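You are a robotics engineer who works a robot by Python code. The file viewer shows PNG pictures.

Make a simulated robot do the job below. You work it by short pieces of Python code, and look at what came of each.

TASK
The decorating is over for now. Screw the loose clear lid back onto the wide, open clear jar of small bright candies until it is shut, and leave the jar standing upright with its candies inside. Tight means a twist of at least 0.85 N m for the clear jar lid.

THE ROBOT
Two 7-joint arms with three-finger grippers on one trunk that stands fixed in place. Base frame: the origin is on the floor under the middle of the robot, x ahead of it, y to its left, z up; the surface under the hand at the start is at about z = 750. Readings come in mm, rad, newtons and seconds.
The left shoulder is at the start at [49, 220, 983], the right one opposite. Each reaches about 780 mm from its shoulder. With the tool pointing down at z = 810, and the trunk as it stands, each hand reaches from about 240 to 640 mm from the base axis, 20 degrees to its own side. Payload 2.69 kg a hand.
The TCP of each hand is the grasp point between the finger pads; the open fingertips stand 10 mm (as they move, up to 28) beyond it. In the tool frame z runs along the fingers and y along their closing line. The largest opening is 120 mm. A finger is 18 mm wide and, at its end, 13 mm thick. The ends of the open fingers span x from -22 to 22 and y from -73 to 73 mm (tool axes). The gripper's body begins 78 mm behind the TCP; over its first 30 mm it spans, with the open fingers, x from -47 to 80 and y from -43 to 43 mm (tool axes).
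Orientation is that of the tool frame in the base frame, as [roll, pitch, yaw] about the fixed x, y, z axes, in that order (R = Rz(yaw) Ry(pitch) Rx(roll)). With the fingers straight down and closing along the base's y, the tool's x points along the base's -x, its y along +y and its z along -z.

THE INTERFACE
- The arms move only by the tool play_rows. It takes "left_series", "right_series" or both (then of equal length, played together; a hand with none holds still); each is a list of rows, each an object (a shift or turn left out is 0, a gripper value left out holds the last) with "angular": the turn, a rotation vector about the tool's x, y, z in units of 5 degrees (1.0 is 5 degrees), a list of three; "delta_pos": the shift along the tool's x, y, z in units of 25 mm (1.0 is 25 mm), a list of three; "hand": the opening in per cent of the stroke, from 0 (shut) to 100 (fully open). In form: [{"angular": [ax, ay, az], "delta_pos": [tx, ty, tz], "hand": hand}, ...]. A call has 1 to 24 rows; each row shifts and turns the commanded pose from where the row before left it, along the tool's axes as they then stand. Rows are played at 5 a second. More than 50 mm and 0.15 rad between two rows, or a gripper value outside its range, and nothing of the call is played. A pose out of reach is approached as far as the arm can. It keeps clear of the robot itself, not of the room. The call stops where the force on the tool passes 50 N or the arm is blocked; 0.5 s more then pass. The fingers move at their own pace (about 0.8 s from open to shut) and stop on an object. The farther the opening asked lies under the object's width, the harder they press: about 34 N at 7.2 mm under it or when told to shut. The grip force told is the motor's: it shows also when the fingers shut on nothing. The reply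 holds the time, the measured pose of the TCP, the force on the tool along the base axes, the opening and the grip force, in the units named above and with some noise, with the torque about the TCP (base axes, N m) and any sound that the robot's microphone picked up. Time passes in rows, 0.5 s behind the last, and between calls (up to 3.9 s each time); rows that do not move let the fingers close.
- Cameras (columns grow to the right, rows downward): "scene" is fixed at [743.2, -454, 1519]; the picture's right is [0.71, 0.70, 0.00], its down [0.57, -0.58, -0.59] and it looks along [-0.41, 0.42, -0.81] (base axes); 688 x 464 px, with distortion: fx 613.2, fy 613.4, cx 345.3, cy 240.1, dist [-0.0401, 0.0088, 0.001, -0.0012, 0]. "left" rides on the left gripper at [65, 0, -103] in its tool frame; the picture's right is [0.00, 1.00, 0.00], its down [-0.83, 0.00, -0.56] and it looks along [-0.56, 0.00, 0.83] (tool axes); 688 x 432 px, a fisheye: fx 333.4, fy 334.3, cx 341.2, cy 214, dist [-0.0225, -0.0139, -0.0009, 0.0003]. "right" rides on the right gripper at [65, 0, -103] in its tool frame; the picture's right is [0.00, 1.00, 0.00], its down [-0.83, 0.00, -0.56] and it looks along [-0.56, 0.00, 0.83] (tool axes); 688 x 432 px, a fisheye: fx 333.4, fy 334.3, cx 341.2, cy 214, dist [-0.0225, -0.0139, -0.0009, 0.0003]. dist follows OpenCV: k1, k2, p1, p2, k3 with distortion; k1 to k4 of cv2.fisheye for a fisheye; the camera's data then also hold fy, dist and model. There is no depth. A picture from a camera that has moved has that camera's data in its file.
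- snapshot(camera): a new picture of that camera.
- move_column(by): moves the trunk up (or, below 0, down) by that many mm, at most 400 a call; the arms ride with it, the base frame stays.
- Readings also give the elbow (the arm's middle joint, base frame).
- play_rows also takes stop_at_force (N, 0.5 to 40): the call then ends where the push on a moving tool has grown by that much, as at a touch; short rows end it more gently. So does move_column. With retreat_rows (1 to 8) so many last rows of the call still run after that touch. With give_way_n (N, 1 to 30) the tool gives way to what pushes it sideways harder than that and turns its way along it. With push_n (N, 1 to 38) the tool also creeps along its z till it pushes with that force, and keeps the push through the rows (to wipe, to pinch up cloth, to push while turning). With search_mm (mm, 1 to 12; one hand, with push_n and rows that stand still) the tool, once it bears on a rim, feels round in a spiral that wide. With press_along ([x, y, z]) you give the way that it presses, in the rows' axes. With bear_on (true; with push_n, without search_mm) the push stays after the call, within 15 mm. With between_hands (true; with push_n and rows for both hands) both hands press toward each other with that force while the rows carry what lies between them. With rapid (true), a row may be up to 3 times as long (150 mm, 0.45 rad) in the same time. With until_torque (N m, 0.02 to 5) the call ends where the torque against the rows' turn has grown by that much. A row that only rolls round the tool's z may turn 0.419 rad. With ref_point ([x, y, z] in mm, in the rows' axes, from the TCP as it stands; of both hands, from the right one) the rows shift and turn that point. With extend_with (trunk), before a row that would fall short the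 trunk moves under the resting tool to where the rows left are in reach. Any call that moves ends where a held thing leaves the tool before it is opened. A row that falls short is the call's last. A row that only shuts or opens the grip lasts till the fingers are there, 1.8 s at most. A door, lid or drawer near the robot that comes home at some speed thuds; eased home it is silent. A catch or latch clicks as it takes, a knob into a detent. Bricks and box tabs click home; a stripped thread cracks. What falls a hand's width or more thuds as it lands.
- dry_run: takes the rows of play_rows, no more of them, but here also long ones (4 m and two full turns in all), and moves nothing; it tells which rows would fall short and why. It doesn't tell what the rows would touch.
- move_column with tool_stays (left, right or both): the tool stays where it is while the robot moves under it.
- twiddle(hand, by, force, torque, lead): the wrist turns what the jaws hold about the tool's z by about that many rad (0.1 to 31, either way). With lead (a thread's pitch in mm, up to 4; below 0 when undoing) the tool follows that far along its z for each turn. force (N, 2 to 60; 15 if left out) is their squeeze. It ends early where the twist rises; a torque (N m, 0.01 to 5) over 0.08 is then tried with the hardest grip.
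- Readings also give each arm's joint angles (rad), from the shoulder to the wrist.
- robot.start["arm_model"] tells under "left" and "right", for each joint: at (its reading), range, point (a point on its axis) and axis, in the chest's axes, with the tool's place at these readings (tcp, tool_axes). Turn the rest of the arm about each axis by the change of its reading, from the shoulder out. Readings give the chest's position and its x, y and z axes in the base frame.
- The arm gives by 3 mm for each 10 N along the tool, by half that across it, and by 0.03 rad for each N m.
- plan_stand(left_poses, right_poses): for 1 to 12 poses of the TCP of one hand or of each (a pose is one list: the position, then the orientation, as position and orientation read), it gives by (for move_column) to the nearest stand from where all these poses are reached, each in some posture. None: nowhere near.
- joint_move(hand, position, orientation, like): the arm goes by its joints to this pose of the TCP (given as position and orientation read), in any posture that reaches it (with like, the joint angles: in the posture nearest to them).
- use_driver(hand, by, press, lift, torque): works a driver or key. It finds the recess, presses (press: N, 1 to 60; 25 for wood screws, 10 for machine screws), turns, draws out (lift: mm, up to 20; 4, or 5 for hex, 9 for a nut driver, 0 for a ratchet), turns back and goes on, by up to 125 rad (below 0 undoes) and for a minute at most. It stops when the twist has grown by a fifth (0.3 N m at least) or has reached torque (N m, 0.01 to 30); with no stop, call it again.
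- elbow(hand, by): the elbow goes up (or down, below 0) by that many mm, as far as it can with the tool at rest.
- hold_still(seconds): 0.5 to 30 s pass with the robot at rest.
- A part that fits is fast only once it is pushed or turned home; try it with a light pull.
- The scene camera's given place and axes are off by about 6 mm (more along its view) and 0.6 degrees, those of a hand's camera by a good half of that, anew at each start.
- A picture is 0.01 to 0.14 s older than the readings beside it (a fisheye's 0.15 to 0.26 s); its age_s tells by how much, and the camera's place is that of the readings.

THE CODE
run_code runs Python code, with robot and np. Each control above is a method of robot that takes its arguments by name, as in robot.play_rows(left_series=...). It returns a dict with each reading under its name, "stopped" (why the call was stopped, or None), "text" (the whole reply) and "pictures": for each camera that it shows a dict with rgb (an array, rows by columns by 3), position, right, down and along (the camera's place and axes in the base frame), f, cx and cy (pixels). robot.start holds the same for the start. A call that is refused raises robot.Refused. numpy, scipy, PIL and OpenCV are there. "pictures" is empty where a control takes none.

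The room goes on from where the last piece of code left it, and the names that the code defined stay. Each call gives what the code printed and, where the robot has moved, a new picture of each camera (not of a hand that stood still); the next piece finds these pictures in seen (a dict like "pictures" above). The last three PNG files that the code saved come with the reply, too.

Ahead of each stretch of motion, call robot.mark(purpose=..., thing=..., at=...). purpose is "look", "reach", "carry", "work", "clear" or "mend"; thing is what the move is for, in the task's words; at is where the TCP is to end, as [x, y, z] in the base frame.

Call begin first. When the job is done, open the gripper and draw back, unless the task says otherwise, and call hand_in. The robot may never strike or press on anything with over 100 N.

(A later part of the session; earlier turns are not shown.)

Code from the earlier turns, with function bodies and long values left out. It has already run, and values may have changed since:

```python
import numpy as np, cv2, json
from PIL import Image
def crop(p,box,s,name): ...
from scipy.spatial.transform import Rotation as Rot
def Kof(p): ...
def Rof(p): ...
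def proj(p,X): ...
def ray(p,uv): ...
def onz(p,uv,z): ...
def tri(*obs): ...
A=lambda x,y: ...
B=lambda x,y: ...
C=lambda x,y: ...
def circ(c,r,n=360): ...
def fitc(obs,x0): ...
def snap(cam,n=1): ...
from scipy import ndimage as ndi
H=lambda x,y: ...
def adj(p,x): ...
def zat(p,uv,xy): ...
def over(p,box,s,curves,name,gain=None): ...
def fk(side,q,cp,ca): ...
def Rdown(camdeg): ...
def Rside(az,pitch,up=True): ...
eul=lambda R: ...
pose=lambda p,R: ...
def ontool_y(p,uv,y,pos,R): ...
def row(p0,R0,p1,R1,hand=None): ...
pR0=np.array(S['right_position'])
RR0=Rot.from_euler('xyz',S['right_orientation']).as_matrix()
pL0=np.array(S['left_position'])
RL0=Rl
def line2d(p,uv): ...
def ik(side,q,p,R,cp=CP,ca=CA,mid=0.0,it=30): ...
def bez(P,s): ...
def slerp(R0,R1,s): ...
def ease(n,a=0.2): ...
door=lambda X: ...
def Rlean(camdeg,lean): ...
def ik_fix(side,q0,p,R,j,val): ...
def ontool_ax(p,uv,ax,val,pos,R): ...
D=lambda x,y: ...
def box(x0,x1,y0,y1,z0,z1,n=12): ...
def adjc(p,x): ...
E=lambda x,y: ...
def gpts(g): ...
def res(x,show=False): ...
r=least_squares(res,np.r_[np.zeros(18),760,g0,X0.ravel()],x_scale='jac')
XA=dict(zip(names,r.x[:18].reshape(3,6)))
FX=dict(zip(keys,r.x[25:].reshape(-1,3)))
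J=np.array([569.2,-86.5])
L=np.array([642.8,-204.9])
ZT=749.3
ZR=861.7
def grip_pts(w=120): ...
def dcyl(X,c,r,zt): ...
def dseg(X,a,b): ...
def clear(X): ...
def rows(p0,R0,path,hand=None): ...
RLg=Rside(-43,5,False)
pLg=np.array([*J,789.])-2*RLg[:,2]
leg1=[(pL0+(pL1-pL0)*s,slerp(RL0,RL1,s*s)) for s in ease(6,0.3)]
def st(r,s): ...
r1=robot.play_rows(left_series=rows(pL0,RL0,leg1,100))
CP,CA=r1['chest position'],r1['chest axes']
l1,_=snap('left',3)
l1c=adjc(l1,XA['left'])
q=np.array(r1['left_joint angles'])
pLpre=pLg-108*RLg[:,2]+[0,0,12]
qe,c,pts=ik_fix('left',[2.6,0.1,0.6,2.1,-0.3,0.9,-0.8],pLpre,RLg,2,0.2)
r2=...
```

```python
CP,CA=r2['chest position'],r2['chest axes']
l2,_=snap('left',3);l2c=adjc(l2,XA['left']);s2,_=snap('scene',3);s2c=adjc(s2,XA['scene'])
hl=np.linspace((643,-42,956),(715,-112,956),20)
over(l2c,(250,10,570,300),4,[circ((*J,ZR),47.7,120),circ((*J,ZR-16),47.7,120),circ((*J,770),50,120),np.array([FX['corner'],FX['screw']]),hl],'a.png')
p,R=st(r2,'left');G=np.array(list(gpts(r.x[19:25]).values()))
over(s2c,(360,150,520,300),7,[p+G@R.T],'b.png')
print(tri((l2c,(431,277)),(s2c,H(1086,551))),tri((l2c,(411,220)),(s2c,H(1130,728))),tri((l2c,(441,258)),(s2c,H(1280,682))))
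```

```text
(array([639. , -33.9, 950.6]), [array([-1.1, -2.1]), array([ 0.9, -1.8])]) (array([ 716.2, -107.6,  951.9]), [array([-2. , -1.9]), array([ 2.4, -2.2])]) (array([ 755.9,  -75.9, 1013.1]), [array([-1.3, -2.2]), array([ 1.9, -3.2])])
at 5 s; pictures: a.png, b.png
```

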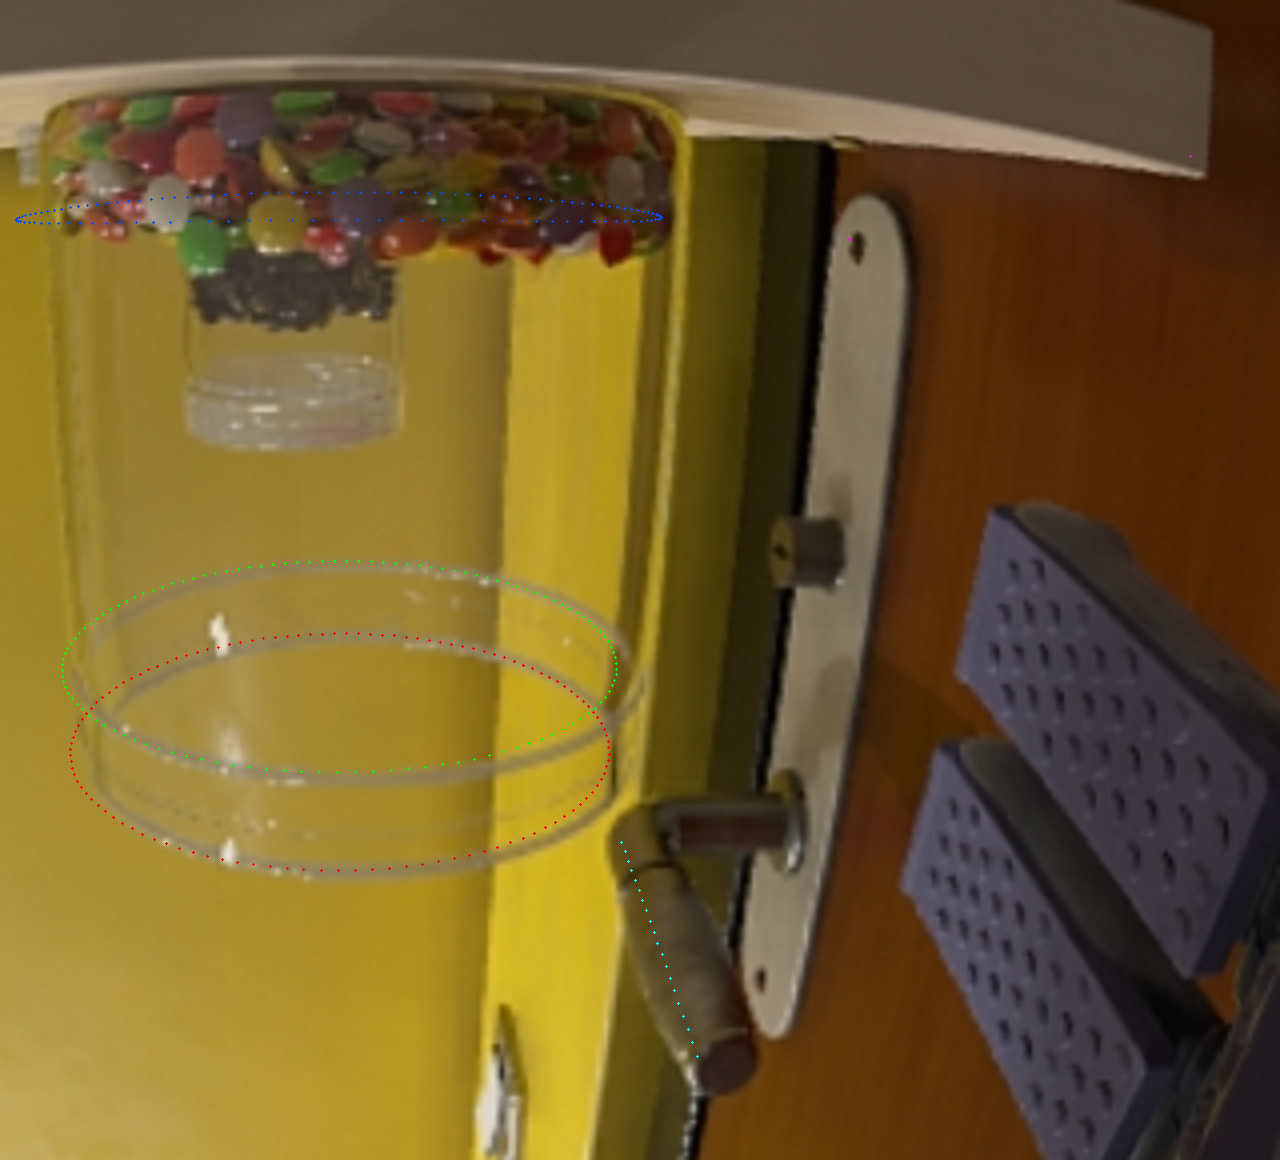

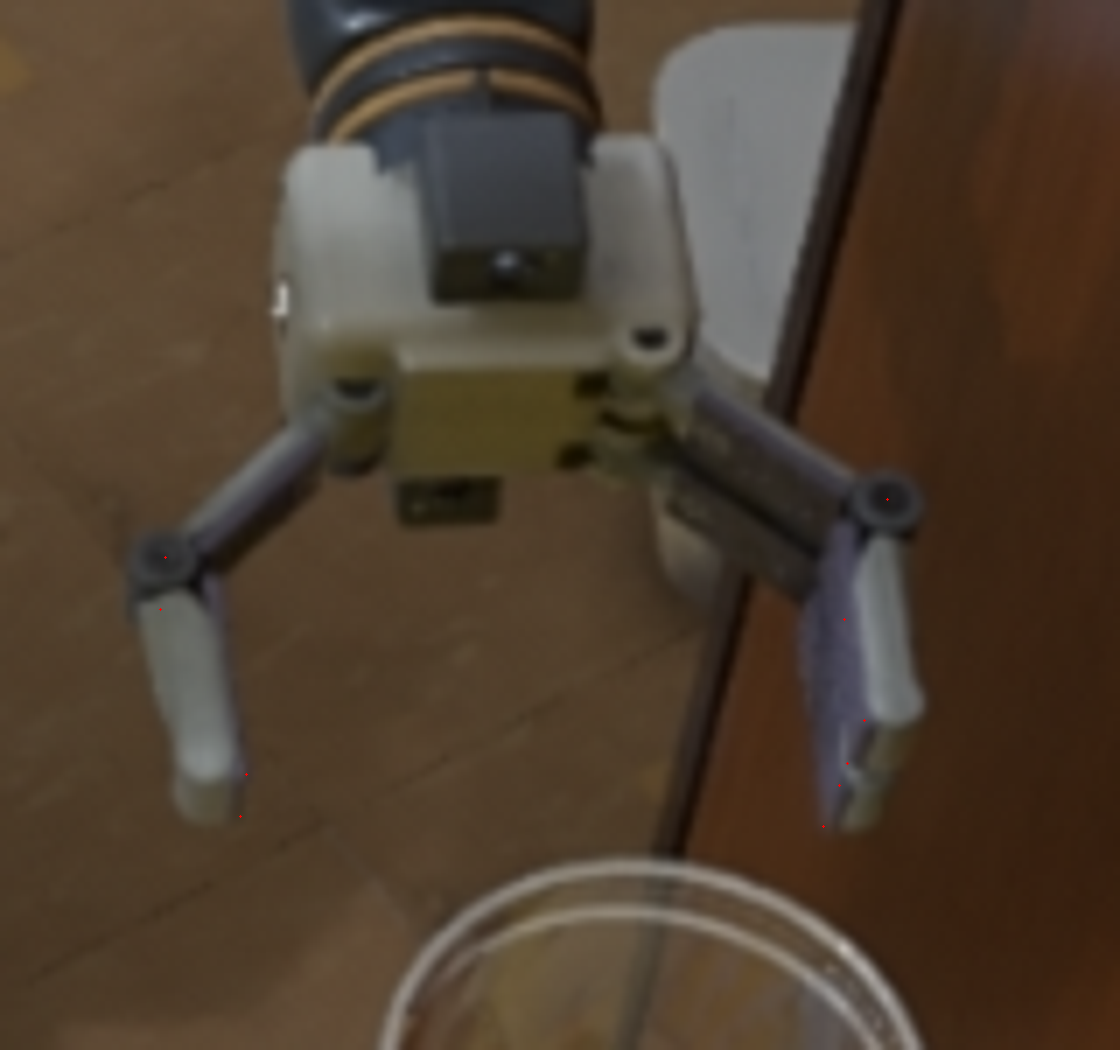

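```python
pLg=np.array([*J,789.])-2*RLg[:,2]+2*RLg[:,1]
RRg=Rlean(163,12.5);pRg=np.array([*L,ZT+10.5])-12*RRg[:,2]
pRpre=pRg+[-5,-11,60]
n=14
pathR=[(bez([pR0,pR0+[130,5,-40],pRpre+[-15,-22,75],pRpre],s),slerp(RR0,RRg,min(1,s*1.15))) for s in ease(n)]
pathL=[(bez([pLpre,pLg-50*RLg[:,2],pLg],s),RLg) for s in ease(n)]
for pa in(pathR,pathL):
    cl_=[clear(p+grip_pts()@R.T) for p,R in pa];print({k:min(c[k] for c in cl_) for k in cl_[0]})
rl,rr=rows(pLpre,RLg,pathL,100),rows(pR0,RR0,pathR,100)
d=robot.dry_run(left_series=rl,right_series=rr);print(d['text'])
if d['text'].startswith('every'):
    robot.mark(purpose='reach',thing='loose clear lid (right hand) and clear jar of candies (left hand)',at=[float(v) for v in pRg])
    r3=robot.play_rows(left_series=rl,right_series=rr);print(r3['text'])
```

```text
{'jar': 22, 'dark': 67, 'tray': 40, 'table': 68, 'handle': 66, 'door': 107}
{'jar': 8, 'dark': 205, 'tray': 35, 'table': 17, 'handle': 134, 'door': 60}
every row is in reach
time_s: 8.2
left_position: [569.4, -83.5, 787.9]
left_orientation: [3.141, 1.484, 2.389]
left_contact_force: [-0.5, -0.5, -0.4]
left_torque: [-0.04, -0.03, -0.01]
left_gripper_width: 119.8
left_finger_force: 0.0
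left_joint angles: [2.325, -0.164, 0.36, 1.607, -0.49, 1.094, -0.126]
left_elbow: [329.7, 161.6, 1049.5]
right_position: [635.1, -214.1, 832.6]
right_orientation: [3.14, 0.213, 2.846]
right_contact_force: [0.4, 0.6, 0.6]
right_torque: [0.0, -0.05, -0.03]
right_gripper_width: 120.0
right_finger_force: 0.0
right_joint angles: [2.234, 0.284, 1.232, 0.7, -1.356, -1.396, 0.686]
right_elbow: [331.4, -277.7, 1039.6]
left joints allow a turn about the tool's z of: [0.524, -6.283]
right joints allow a turn about the tool's z of: [2.269, -3.665]
trunk travel left (down, up): [-353.0, 85.0]
chest position: [30.9, -0.4, 993.4]
chest axes: [[0.9055, -0.0001, -0.4243], [0.0, 1.0, -0.0001], [0.4243, 0.0001, 0.9055]]
at 8 s; pictures: scene, right, left
```

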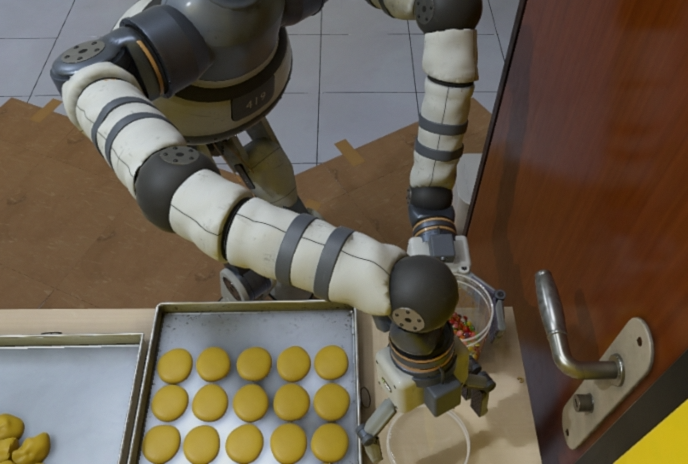

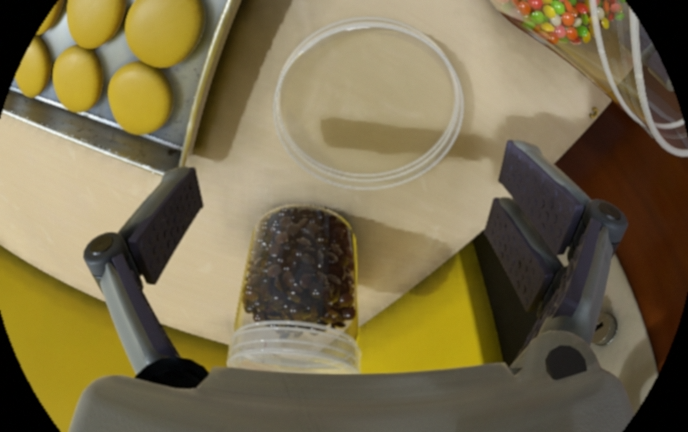

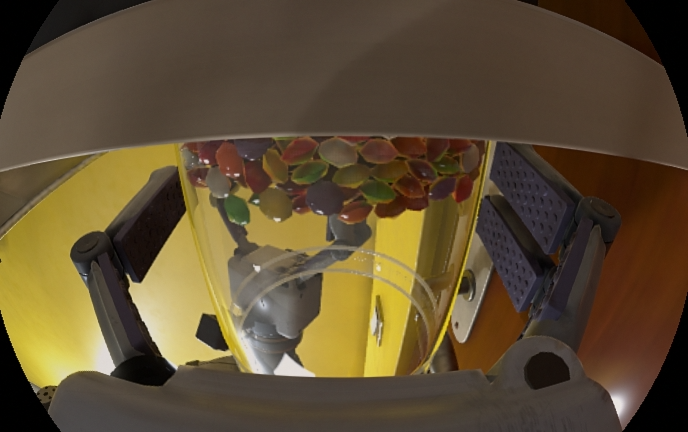

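```python
CP,CA=r3['chest position'],r3['chest axes']
r3p,_=snap('right',4);r3c=adjc(r3p,XA['right']);l3,_=snap('left',3);l3c=adjc(l3,XA['left']);s3,_=snap('scene',3);s3c=adjc(s3,XA['scene'])
over(r3c,(260,5,480,200),6,[circ((*L,ZT),51,120),circ((*L,ZT+14),51,120)],'a.png',2)
crop(r3p,(260,5,480,200),6,'b.png')
over(r3c,(0,0,688,432),2,[circ((*J,ZR),47.7,200),circ((*J,ZR-16),47.7,200),np.array(list(FX.values()))],'c.png')
```

```text
at 8 s; pictures: a.png, b.png, c.png
```

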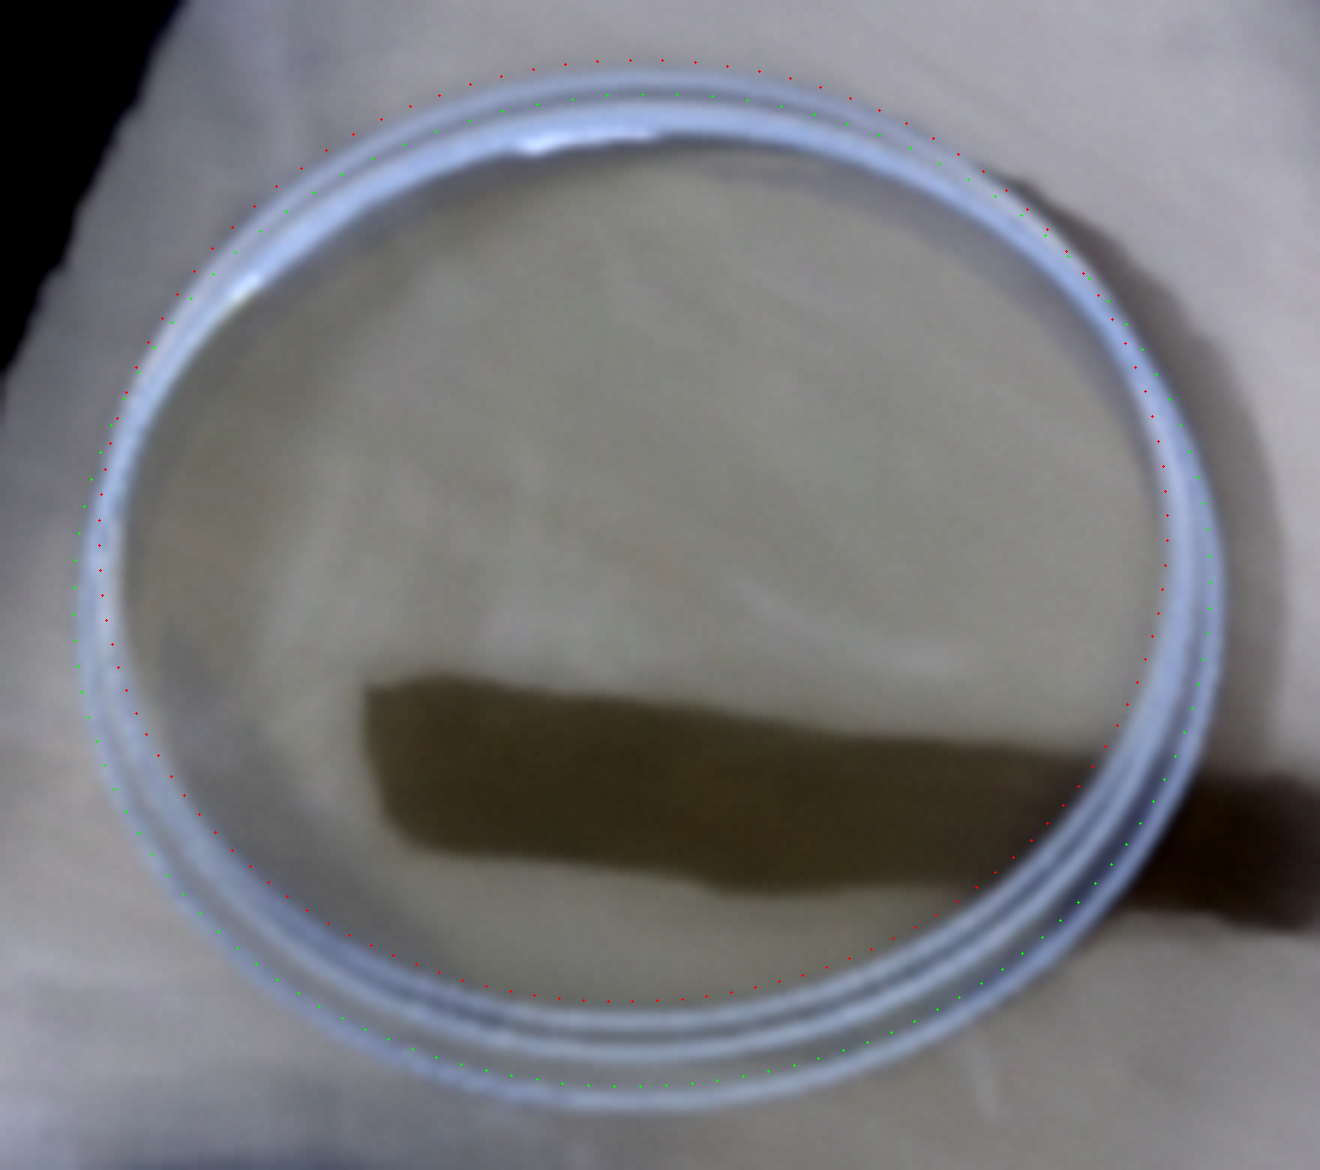

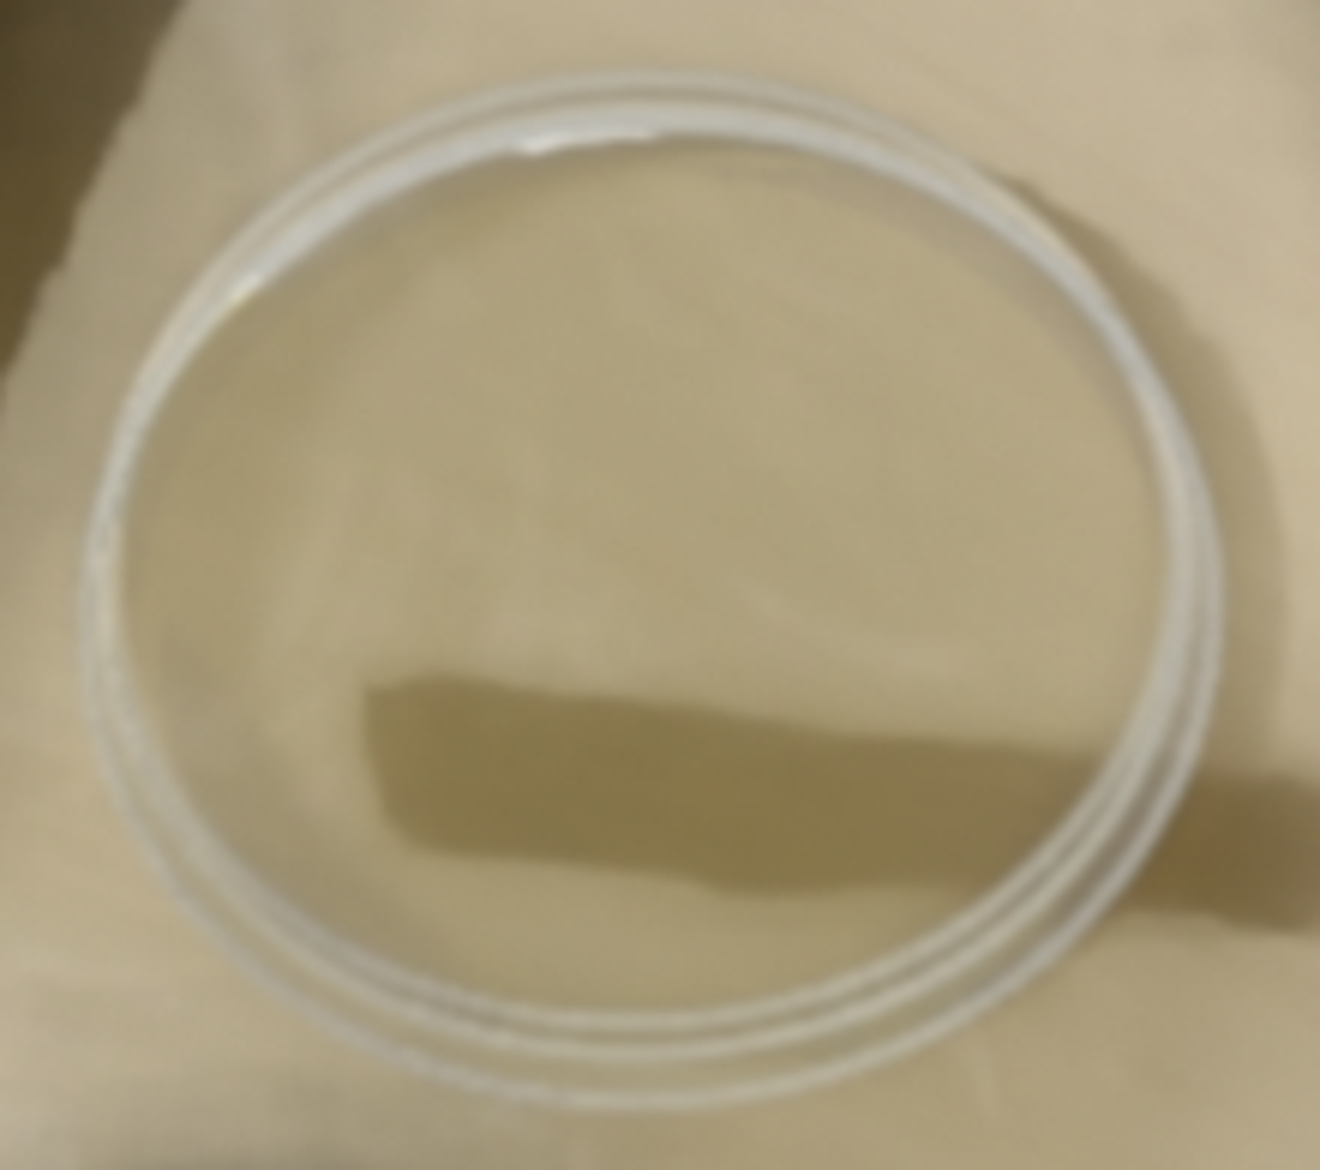

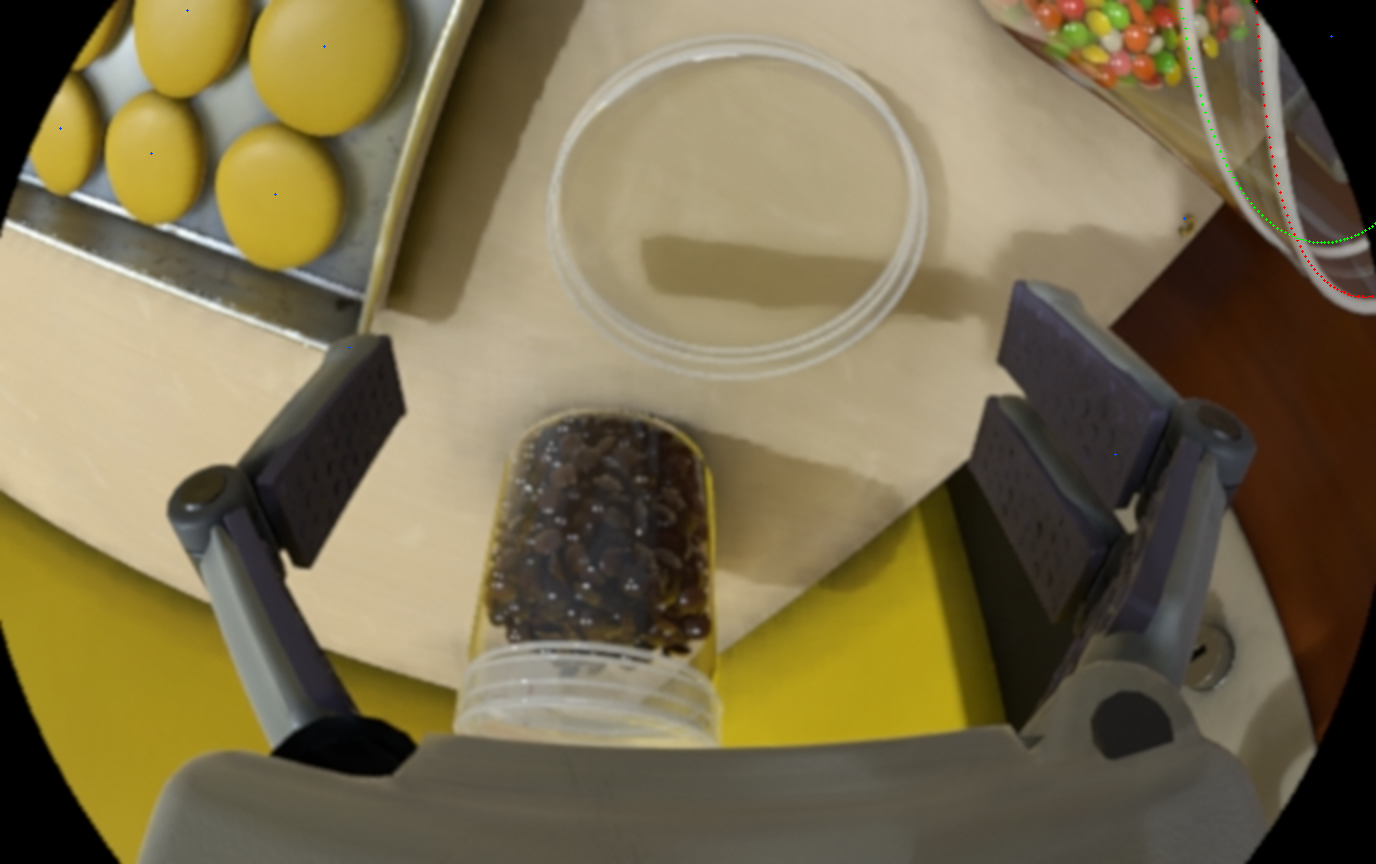

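```python
g=r3p['rgb'].astype(float)
def stretch(a,box,s,lo,hi,name):
    a=a[box[1]:box[3],box[0]:box[2]];a=np.clip((a-lo)/(hi-lo),0,1)*255
    Image.fromarray(a.astype(np.uint8)).resize((a.shape[1]*s,a.shape[0]*s),Image.BICUBIC).save(name)
lum=g.mean(2);m=np.median(lum[60:110,310:430]);print(m)
stretch(lum,(260,5,500,200),5,m-16,m+14,'a.png')
ch=ndi.gaussian_filter(g[...,2]/g[...,0],0.8);m=np.median(ch[60:110,310:430])
stretch(ch,(260,5,500,200),5,m-0.07,m+0.06,'b.png')
F=lambda x,y:np.array([260+(x+.5)/6-.5,5+(y+.5)/6-.5])
def fit2(P):
    A_=np.c_[2*P[:,:2],np.ones(len(P))];s=np.linalg.lstsq(A_,(P[:,:2]**2).sum(1),rcond=None)[0];r_=np.sqrt(s[2]+s[:2]@s[:2]);return s[:2],r_,np.linalg.norm(P[:,:2]-s[:2],axis=1)-r_
bot=[F(*u) for u in[(650,79),(640,1021),(900,960),(1050,855),(420,122),(870,120),(112,560),(1176,540)]]
top=[F(*u) for u in[(650,1102),(1216,600),(88,620),(1000,992),(350,1030),(680,122),(1150,830),(350,195)]]
print(fit2(onz(r3c,bot,ZT+1)))
for h in(12,14,16,18):print(h,fit2(onz(r3c,top,ZT+h)))
crop(r3p,(215,300,375,380),8,'c.png')
```

```text
154.33333333333334
(array([ 644.771, -204.292]), np.float64(51.18561039974794), array([-0.011,  0.051,  0.026,  0.256,  0.369, -0.016, -0.299, -0.38 ]))
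12 (array([ 646.177, -204.659]), np.float64(51.64979714643955), array([ 0.189,  0.001, -0.107,  0.193, -0.249, -0.317, -0.171,  0.457]))
14 (array([ 645.046, -204.53 ]), np.float64(50.995645073622654), array([ 0.186,  0.001, -0.105,  0.191, -0.246, -0.313, -0.169,  0.451]))
16 (array([ 643.915, -204.401]), np.float64(50.34149300079319), array([ 0.184,  0.001, -0.104,  0.188, -0.243, -0.309, -0.167,  0.445]))
18 (array([ 642.785, -204.272]), np.float64(49.68734092797468), array([ 0.182,  0.001, -0.103,  0.186, -0.24 , -0.305, -0.165,  0.44 ]))
at 8 s; pictures: a.png, b.png, c.png
```

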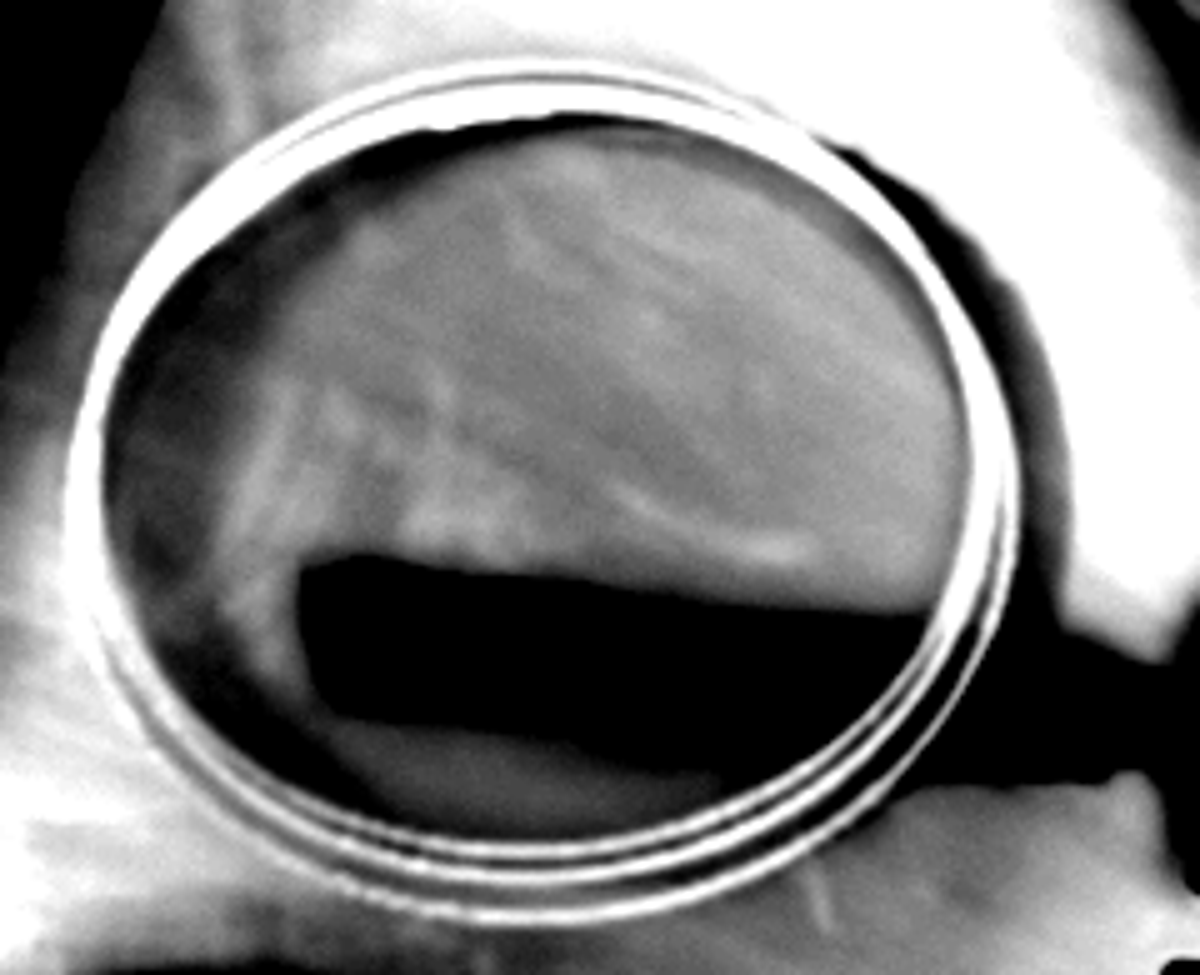

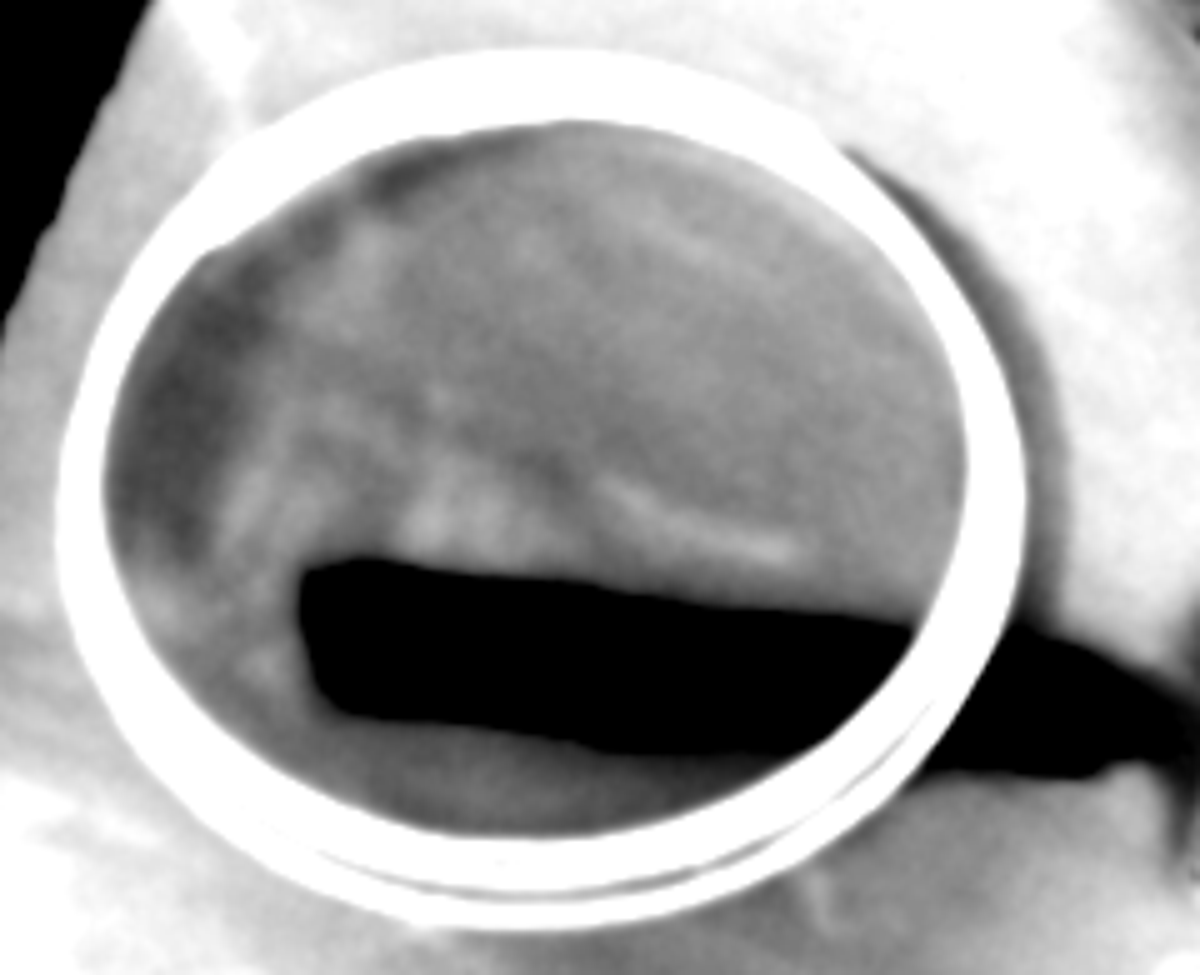

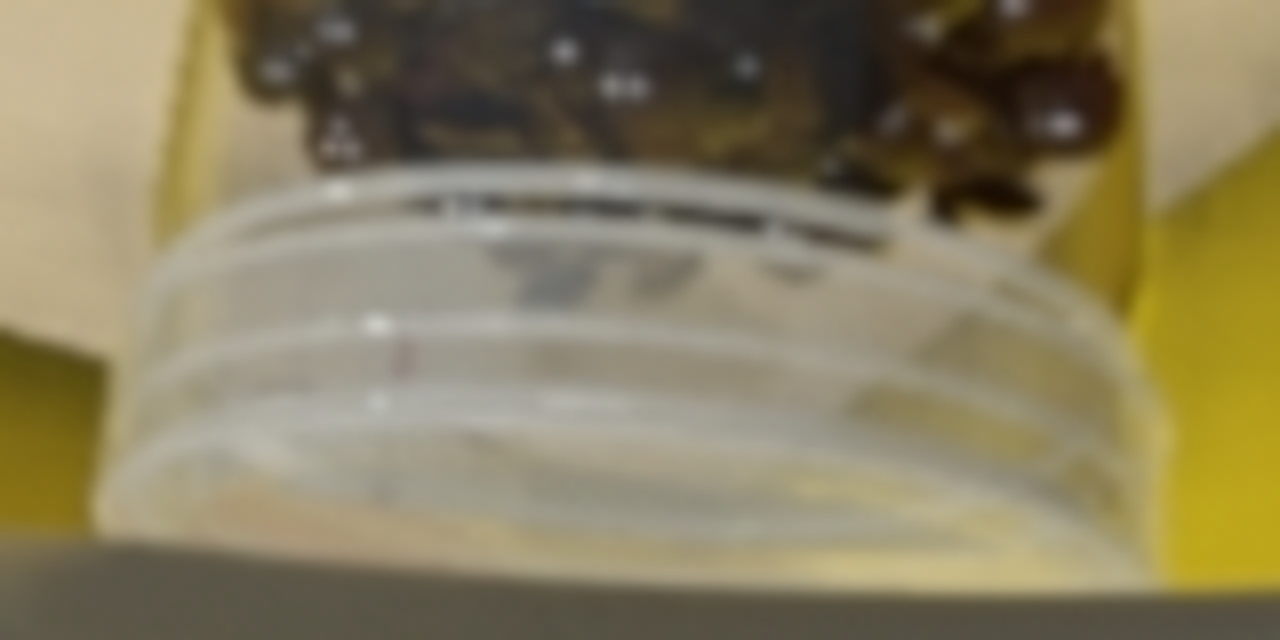

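```python
L=np.array([644.3,-204.4])
pRg=np.array([*L,ZT+11.0])-12*RRg[:,2]
pathR=[(bez([pRpre,pRg+[0,0,28],pRg],s),RRg) for s in ease(6,0.35)]+[(pRg,RRg)]*2
cl_=[clear(p+grip_pts()@R.T) for p,R in pathR];print({k:min(c[k] for c in cl_) for k in cl_[0]},pRg,pRpre)
rr=rows(pRpre,RRg,pathR,[100]*7+[75])
rl=[{'delta_pos':[0,0,0],'angular':[0,0,0],'hand':h} for h in(92,85,78,72,72,72,72,72)]
d=robot.dry_run(left_series=rl,right_series=rr);print(d['text'])
if d['text'].startswith('every'):
    robot.mark(purpose='reach',thing='loose clear lid',at=[float(v) for v in pRg])
    r4=robot.play_rows(left_series=rl,right_series=rr);print(r4['text'])
```

```text
{'jar': 20, 'dark': 48, 'tray': 16, 'table': 8, 'handle': 71, 'door': 95} [ 641.816 -203.641  772.016] [ 635.316 -215.141  831.516]
every row is in reach
time_s: 10.5
left_position: [568.9, -83.8, 788.2]
left_orientation: [3.125, 1.483, 2.371]
left_contact_force: [0.3, -0.1, -0.2]
left_mean force: [-0.15, 0.07, 0.35]
left_torque: [0.04, -0.03, 0.01]
left_gripper_width: 97.1
left_finger_force: 34.0
left_joint angles: [2.328, -0.166, 0.361, 1.613, -0.487, 1.094, -0.129]
left_elbow: [332.2, 163.1, 1047.9]
right_position: [641.8, -204.6, 771.2]
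right_orientation: [3.14, 0.213, 2.846]
right_contact_force: [0.6, -0.2, -0.1]
right_mean force: [0.17, 0.18, 0.06]
right_torque: [-0.03, -0.01, 0.01]
right_gripper_width: 103.2
right_finger_force: 34.0
right_joint angles: [2.135, 0.244, 1.187, 0.668, -1.354, -1.285, 0.703]
right_elbow: [339.9, -263.9, 1010.7]
left joints allow a turn about the tool's z of: [0.524, -6.283]
right joints allow a turn about the tool's z of: [2.269, -3.665]
trunk travel left (down, up): [-353.0, 85.0]
chest position: [31.2, -0.5, 993.0]
chest axes: [[0.9051, 0.0, -0.4251], [0.0, 1.0, 0.0], [0.4251, 0.0, 0.9051]]
at 11 s; pictures: scene, right, left
```

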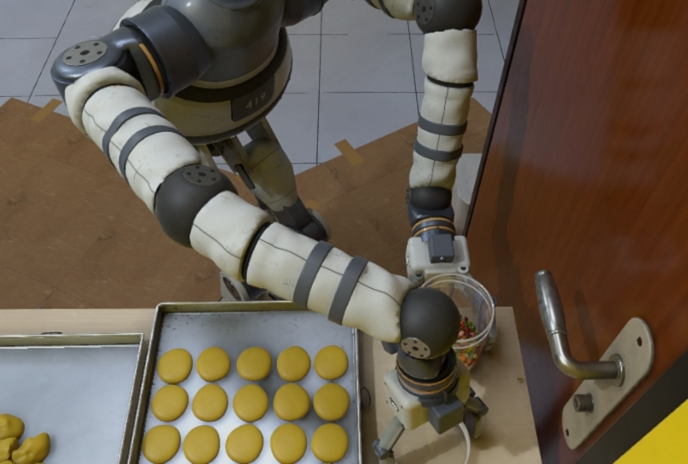

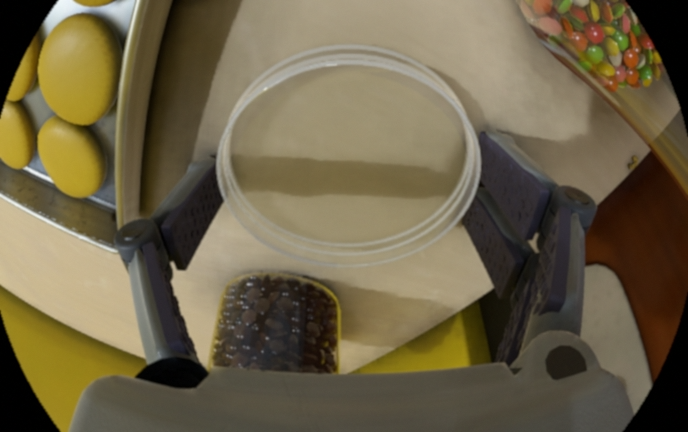

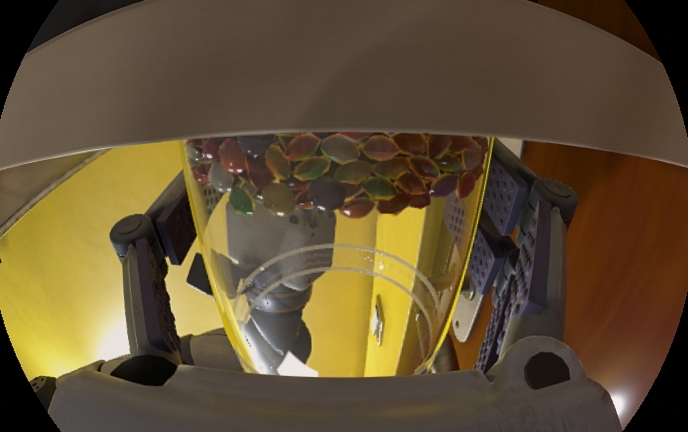

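```python
CP,CA=r4['chest position'],r4['chest axes']
r4p,_=snap('right',4);r4c=adjc(r4p,XA['right']);s4,_=snap('scene',4);s4c=adjc(s4,XA['scene']);l4,_=snap('left',3);l4c=adjc(l4,XA['left'])
def ridge(p,s1=0.8,s2=3,ch=2):
    a=p['rgb'][...,ch].astype(float);return ndi.gaussian_filter(a,s1)-ndi.gaussian_filter(a,s2)
def samp(im,uv): return ndi.map_coordinates(im,[uv[:,1],uv[:,0]],order=1,mode='constant')
from scipy.optimize import minimize
rg=ridge(r4p)
def sc_(x): return -(samp(rg,proj(r4c,circ((x[0],x[1],x[2]),51.1,240))).mean()+samp(rg,proj(r4c,circ((x[0],x[1],x[2]+x[3]),51.1,240))).mean())
best=min((minimize(sc_,[L[0]+dx,L[1]+dy,ZT+1+dz,14],method='Nelder-Mead',options=dict(initial_simplex=np.array([L[0]+dx,L[1]+dy,ZT+1+dz,14])+np.r_[np.zeros((1,4)),np.eye(4)*.7])) for dx in(-1.5,0,1.5) for dy in(-1,0) for dz in(-2,0,2)),key=lambda o:o.fun)
print(best.x,best.fun);xb=best.x
p4,R4=st(r4,'right');print('lid bottom ring centre in tool',R4.T@(xb[:3]-p4))
over(r4c,(195,30,505,280),4,[circ(xb[:3],51.1,120),circ(xb[:3]+[0,0,xb[3]],51.1,120)],'a.png')
over(s4c,(410,250,510,360),10,[circ((*J,ZR),47.7,120),circ((*J,ZR-16),48.5,120)],'b.png')
over(l4c,(170,200,510,390),4,[circ((*J,ZR),47.7,120),circ((*J,ZR-16),48.5,120)],'c.png')
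```

```text
[ 645.781 -204.848  750.956   13.451] -26.189877497285792
lid bottom ring centre in tool [ 0.487  0.889 20.609]
at 11 s; pictures: a.png, b.png, c.png
```

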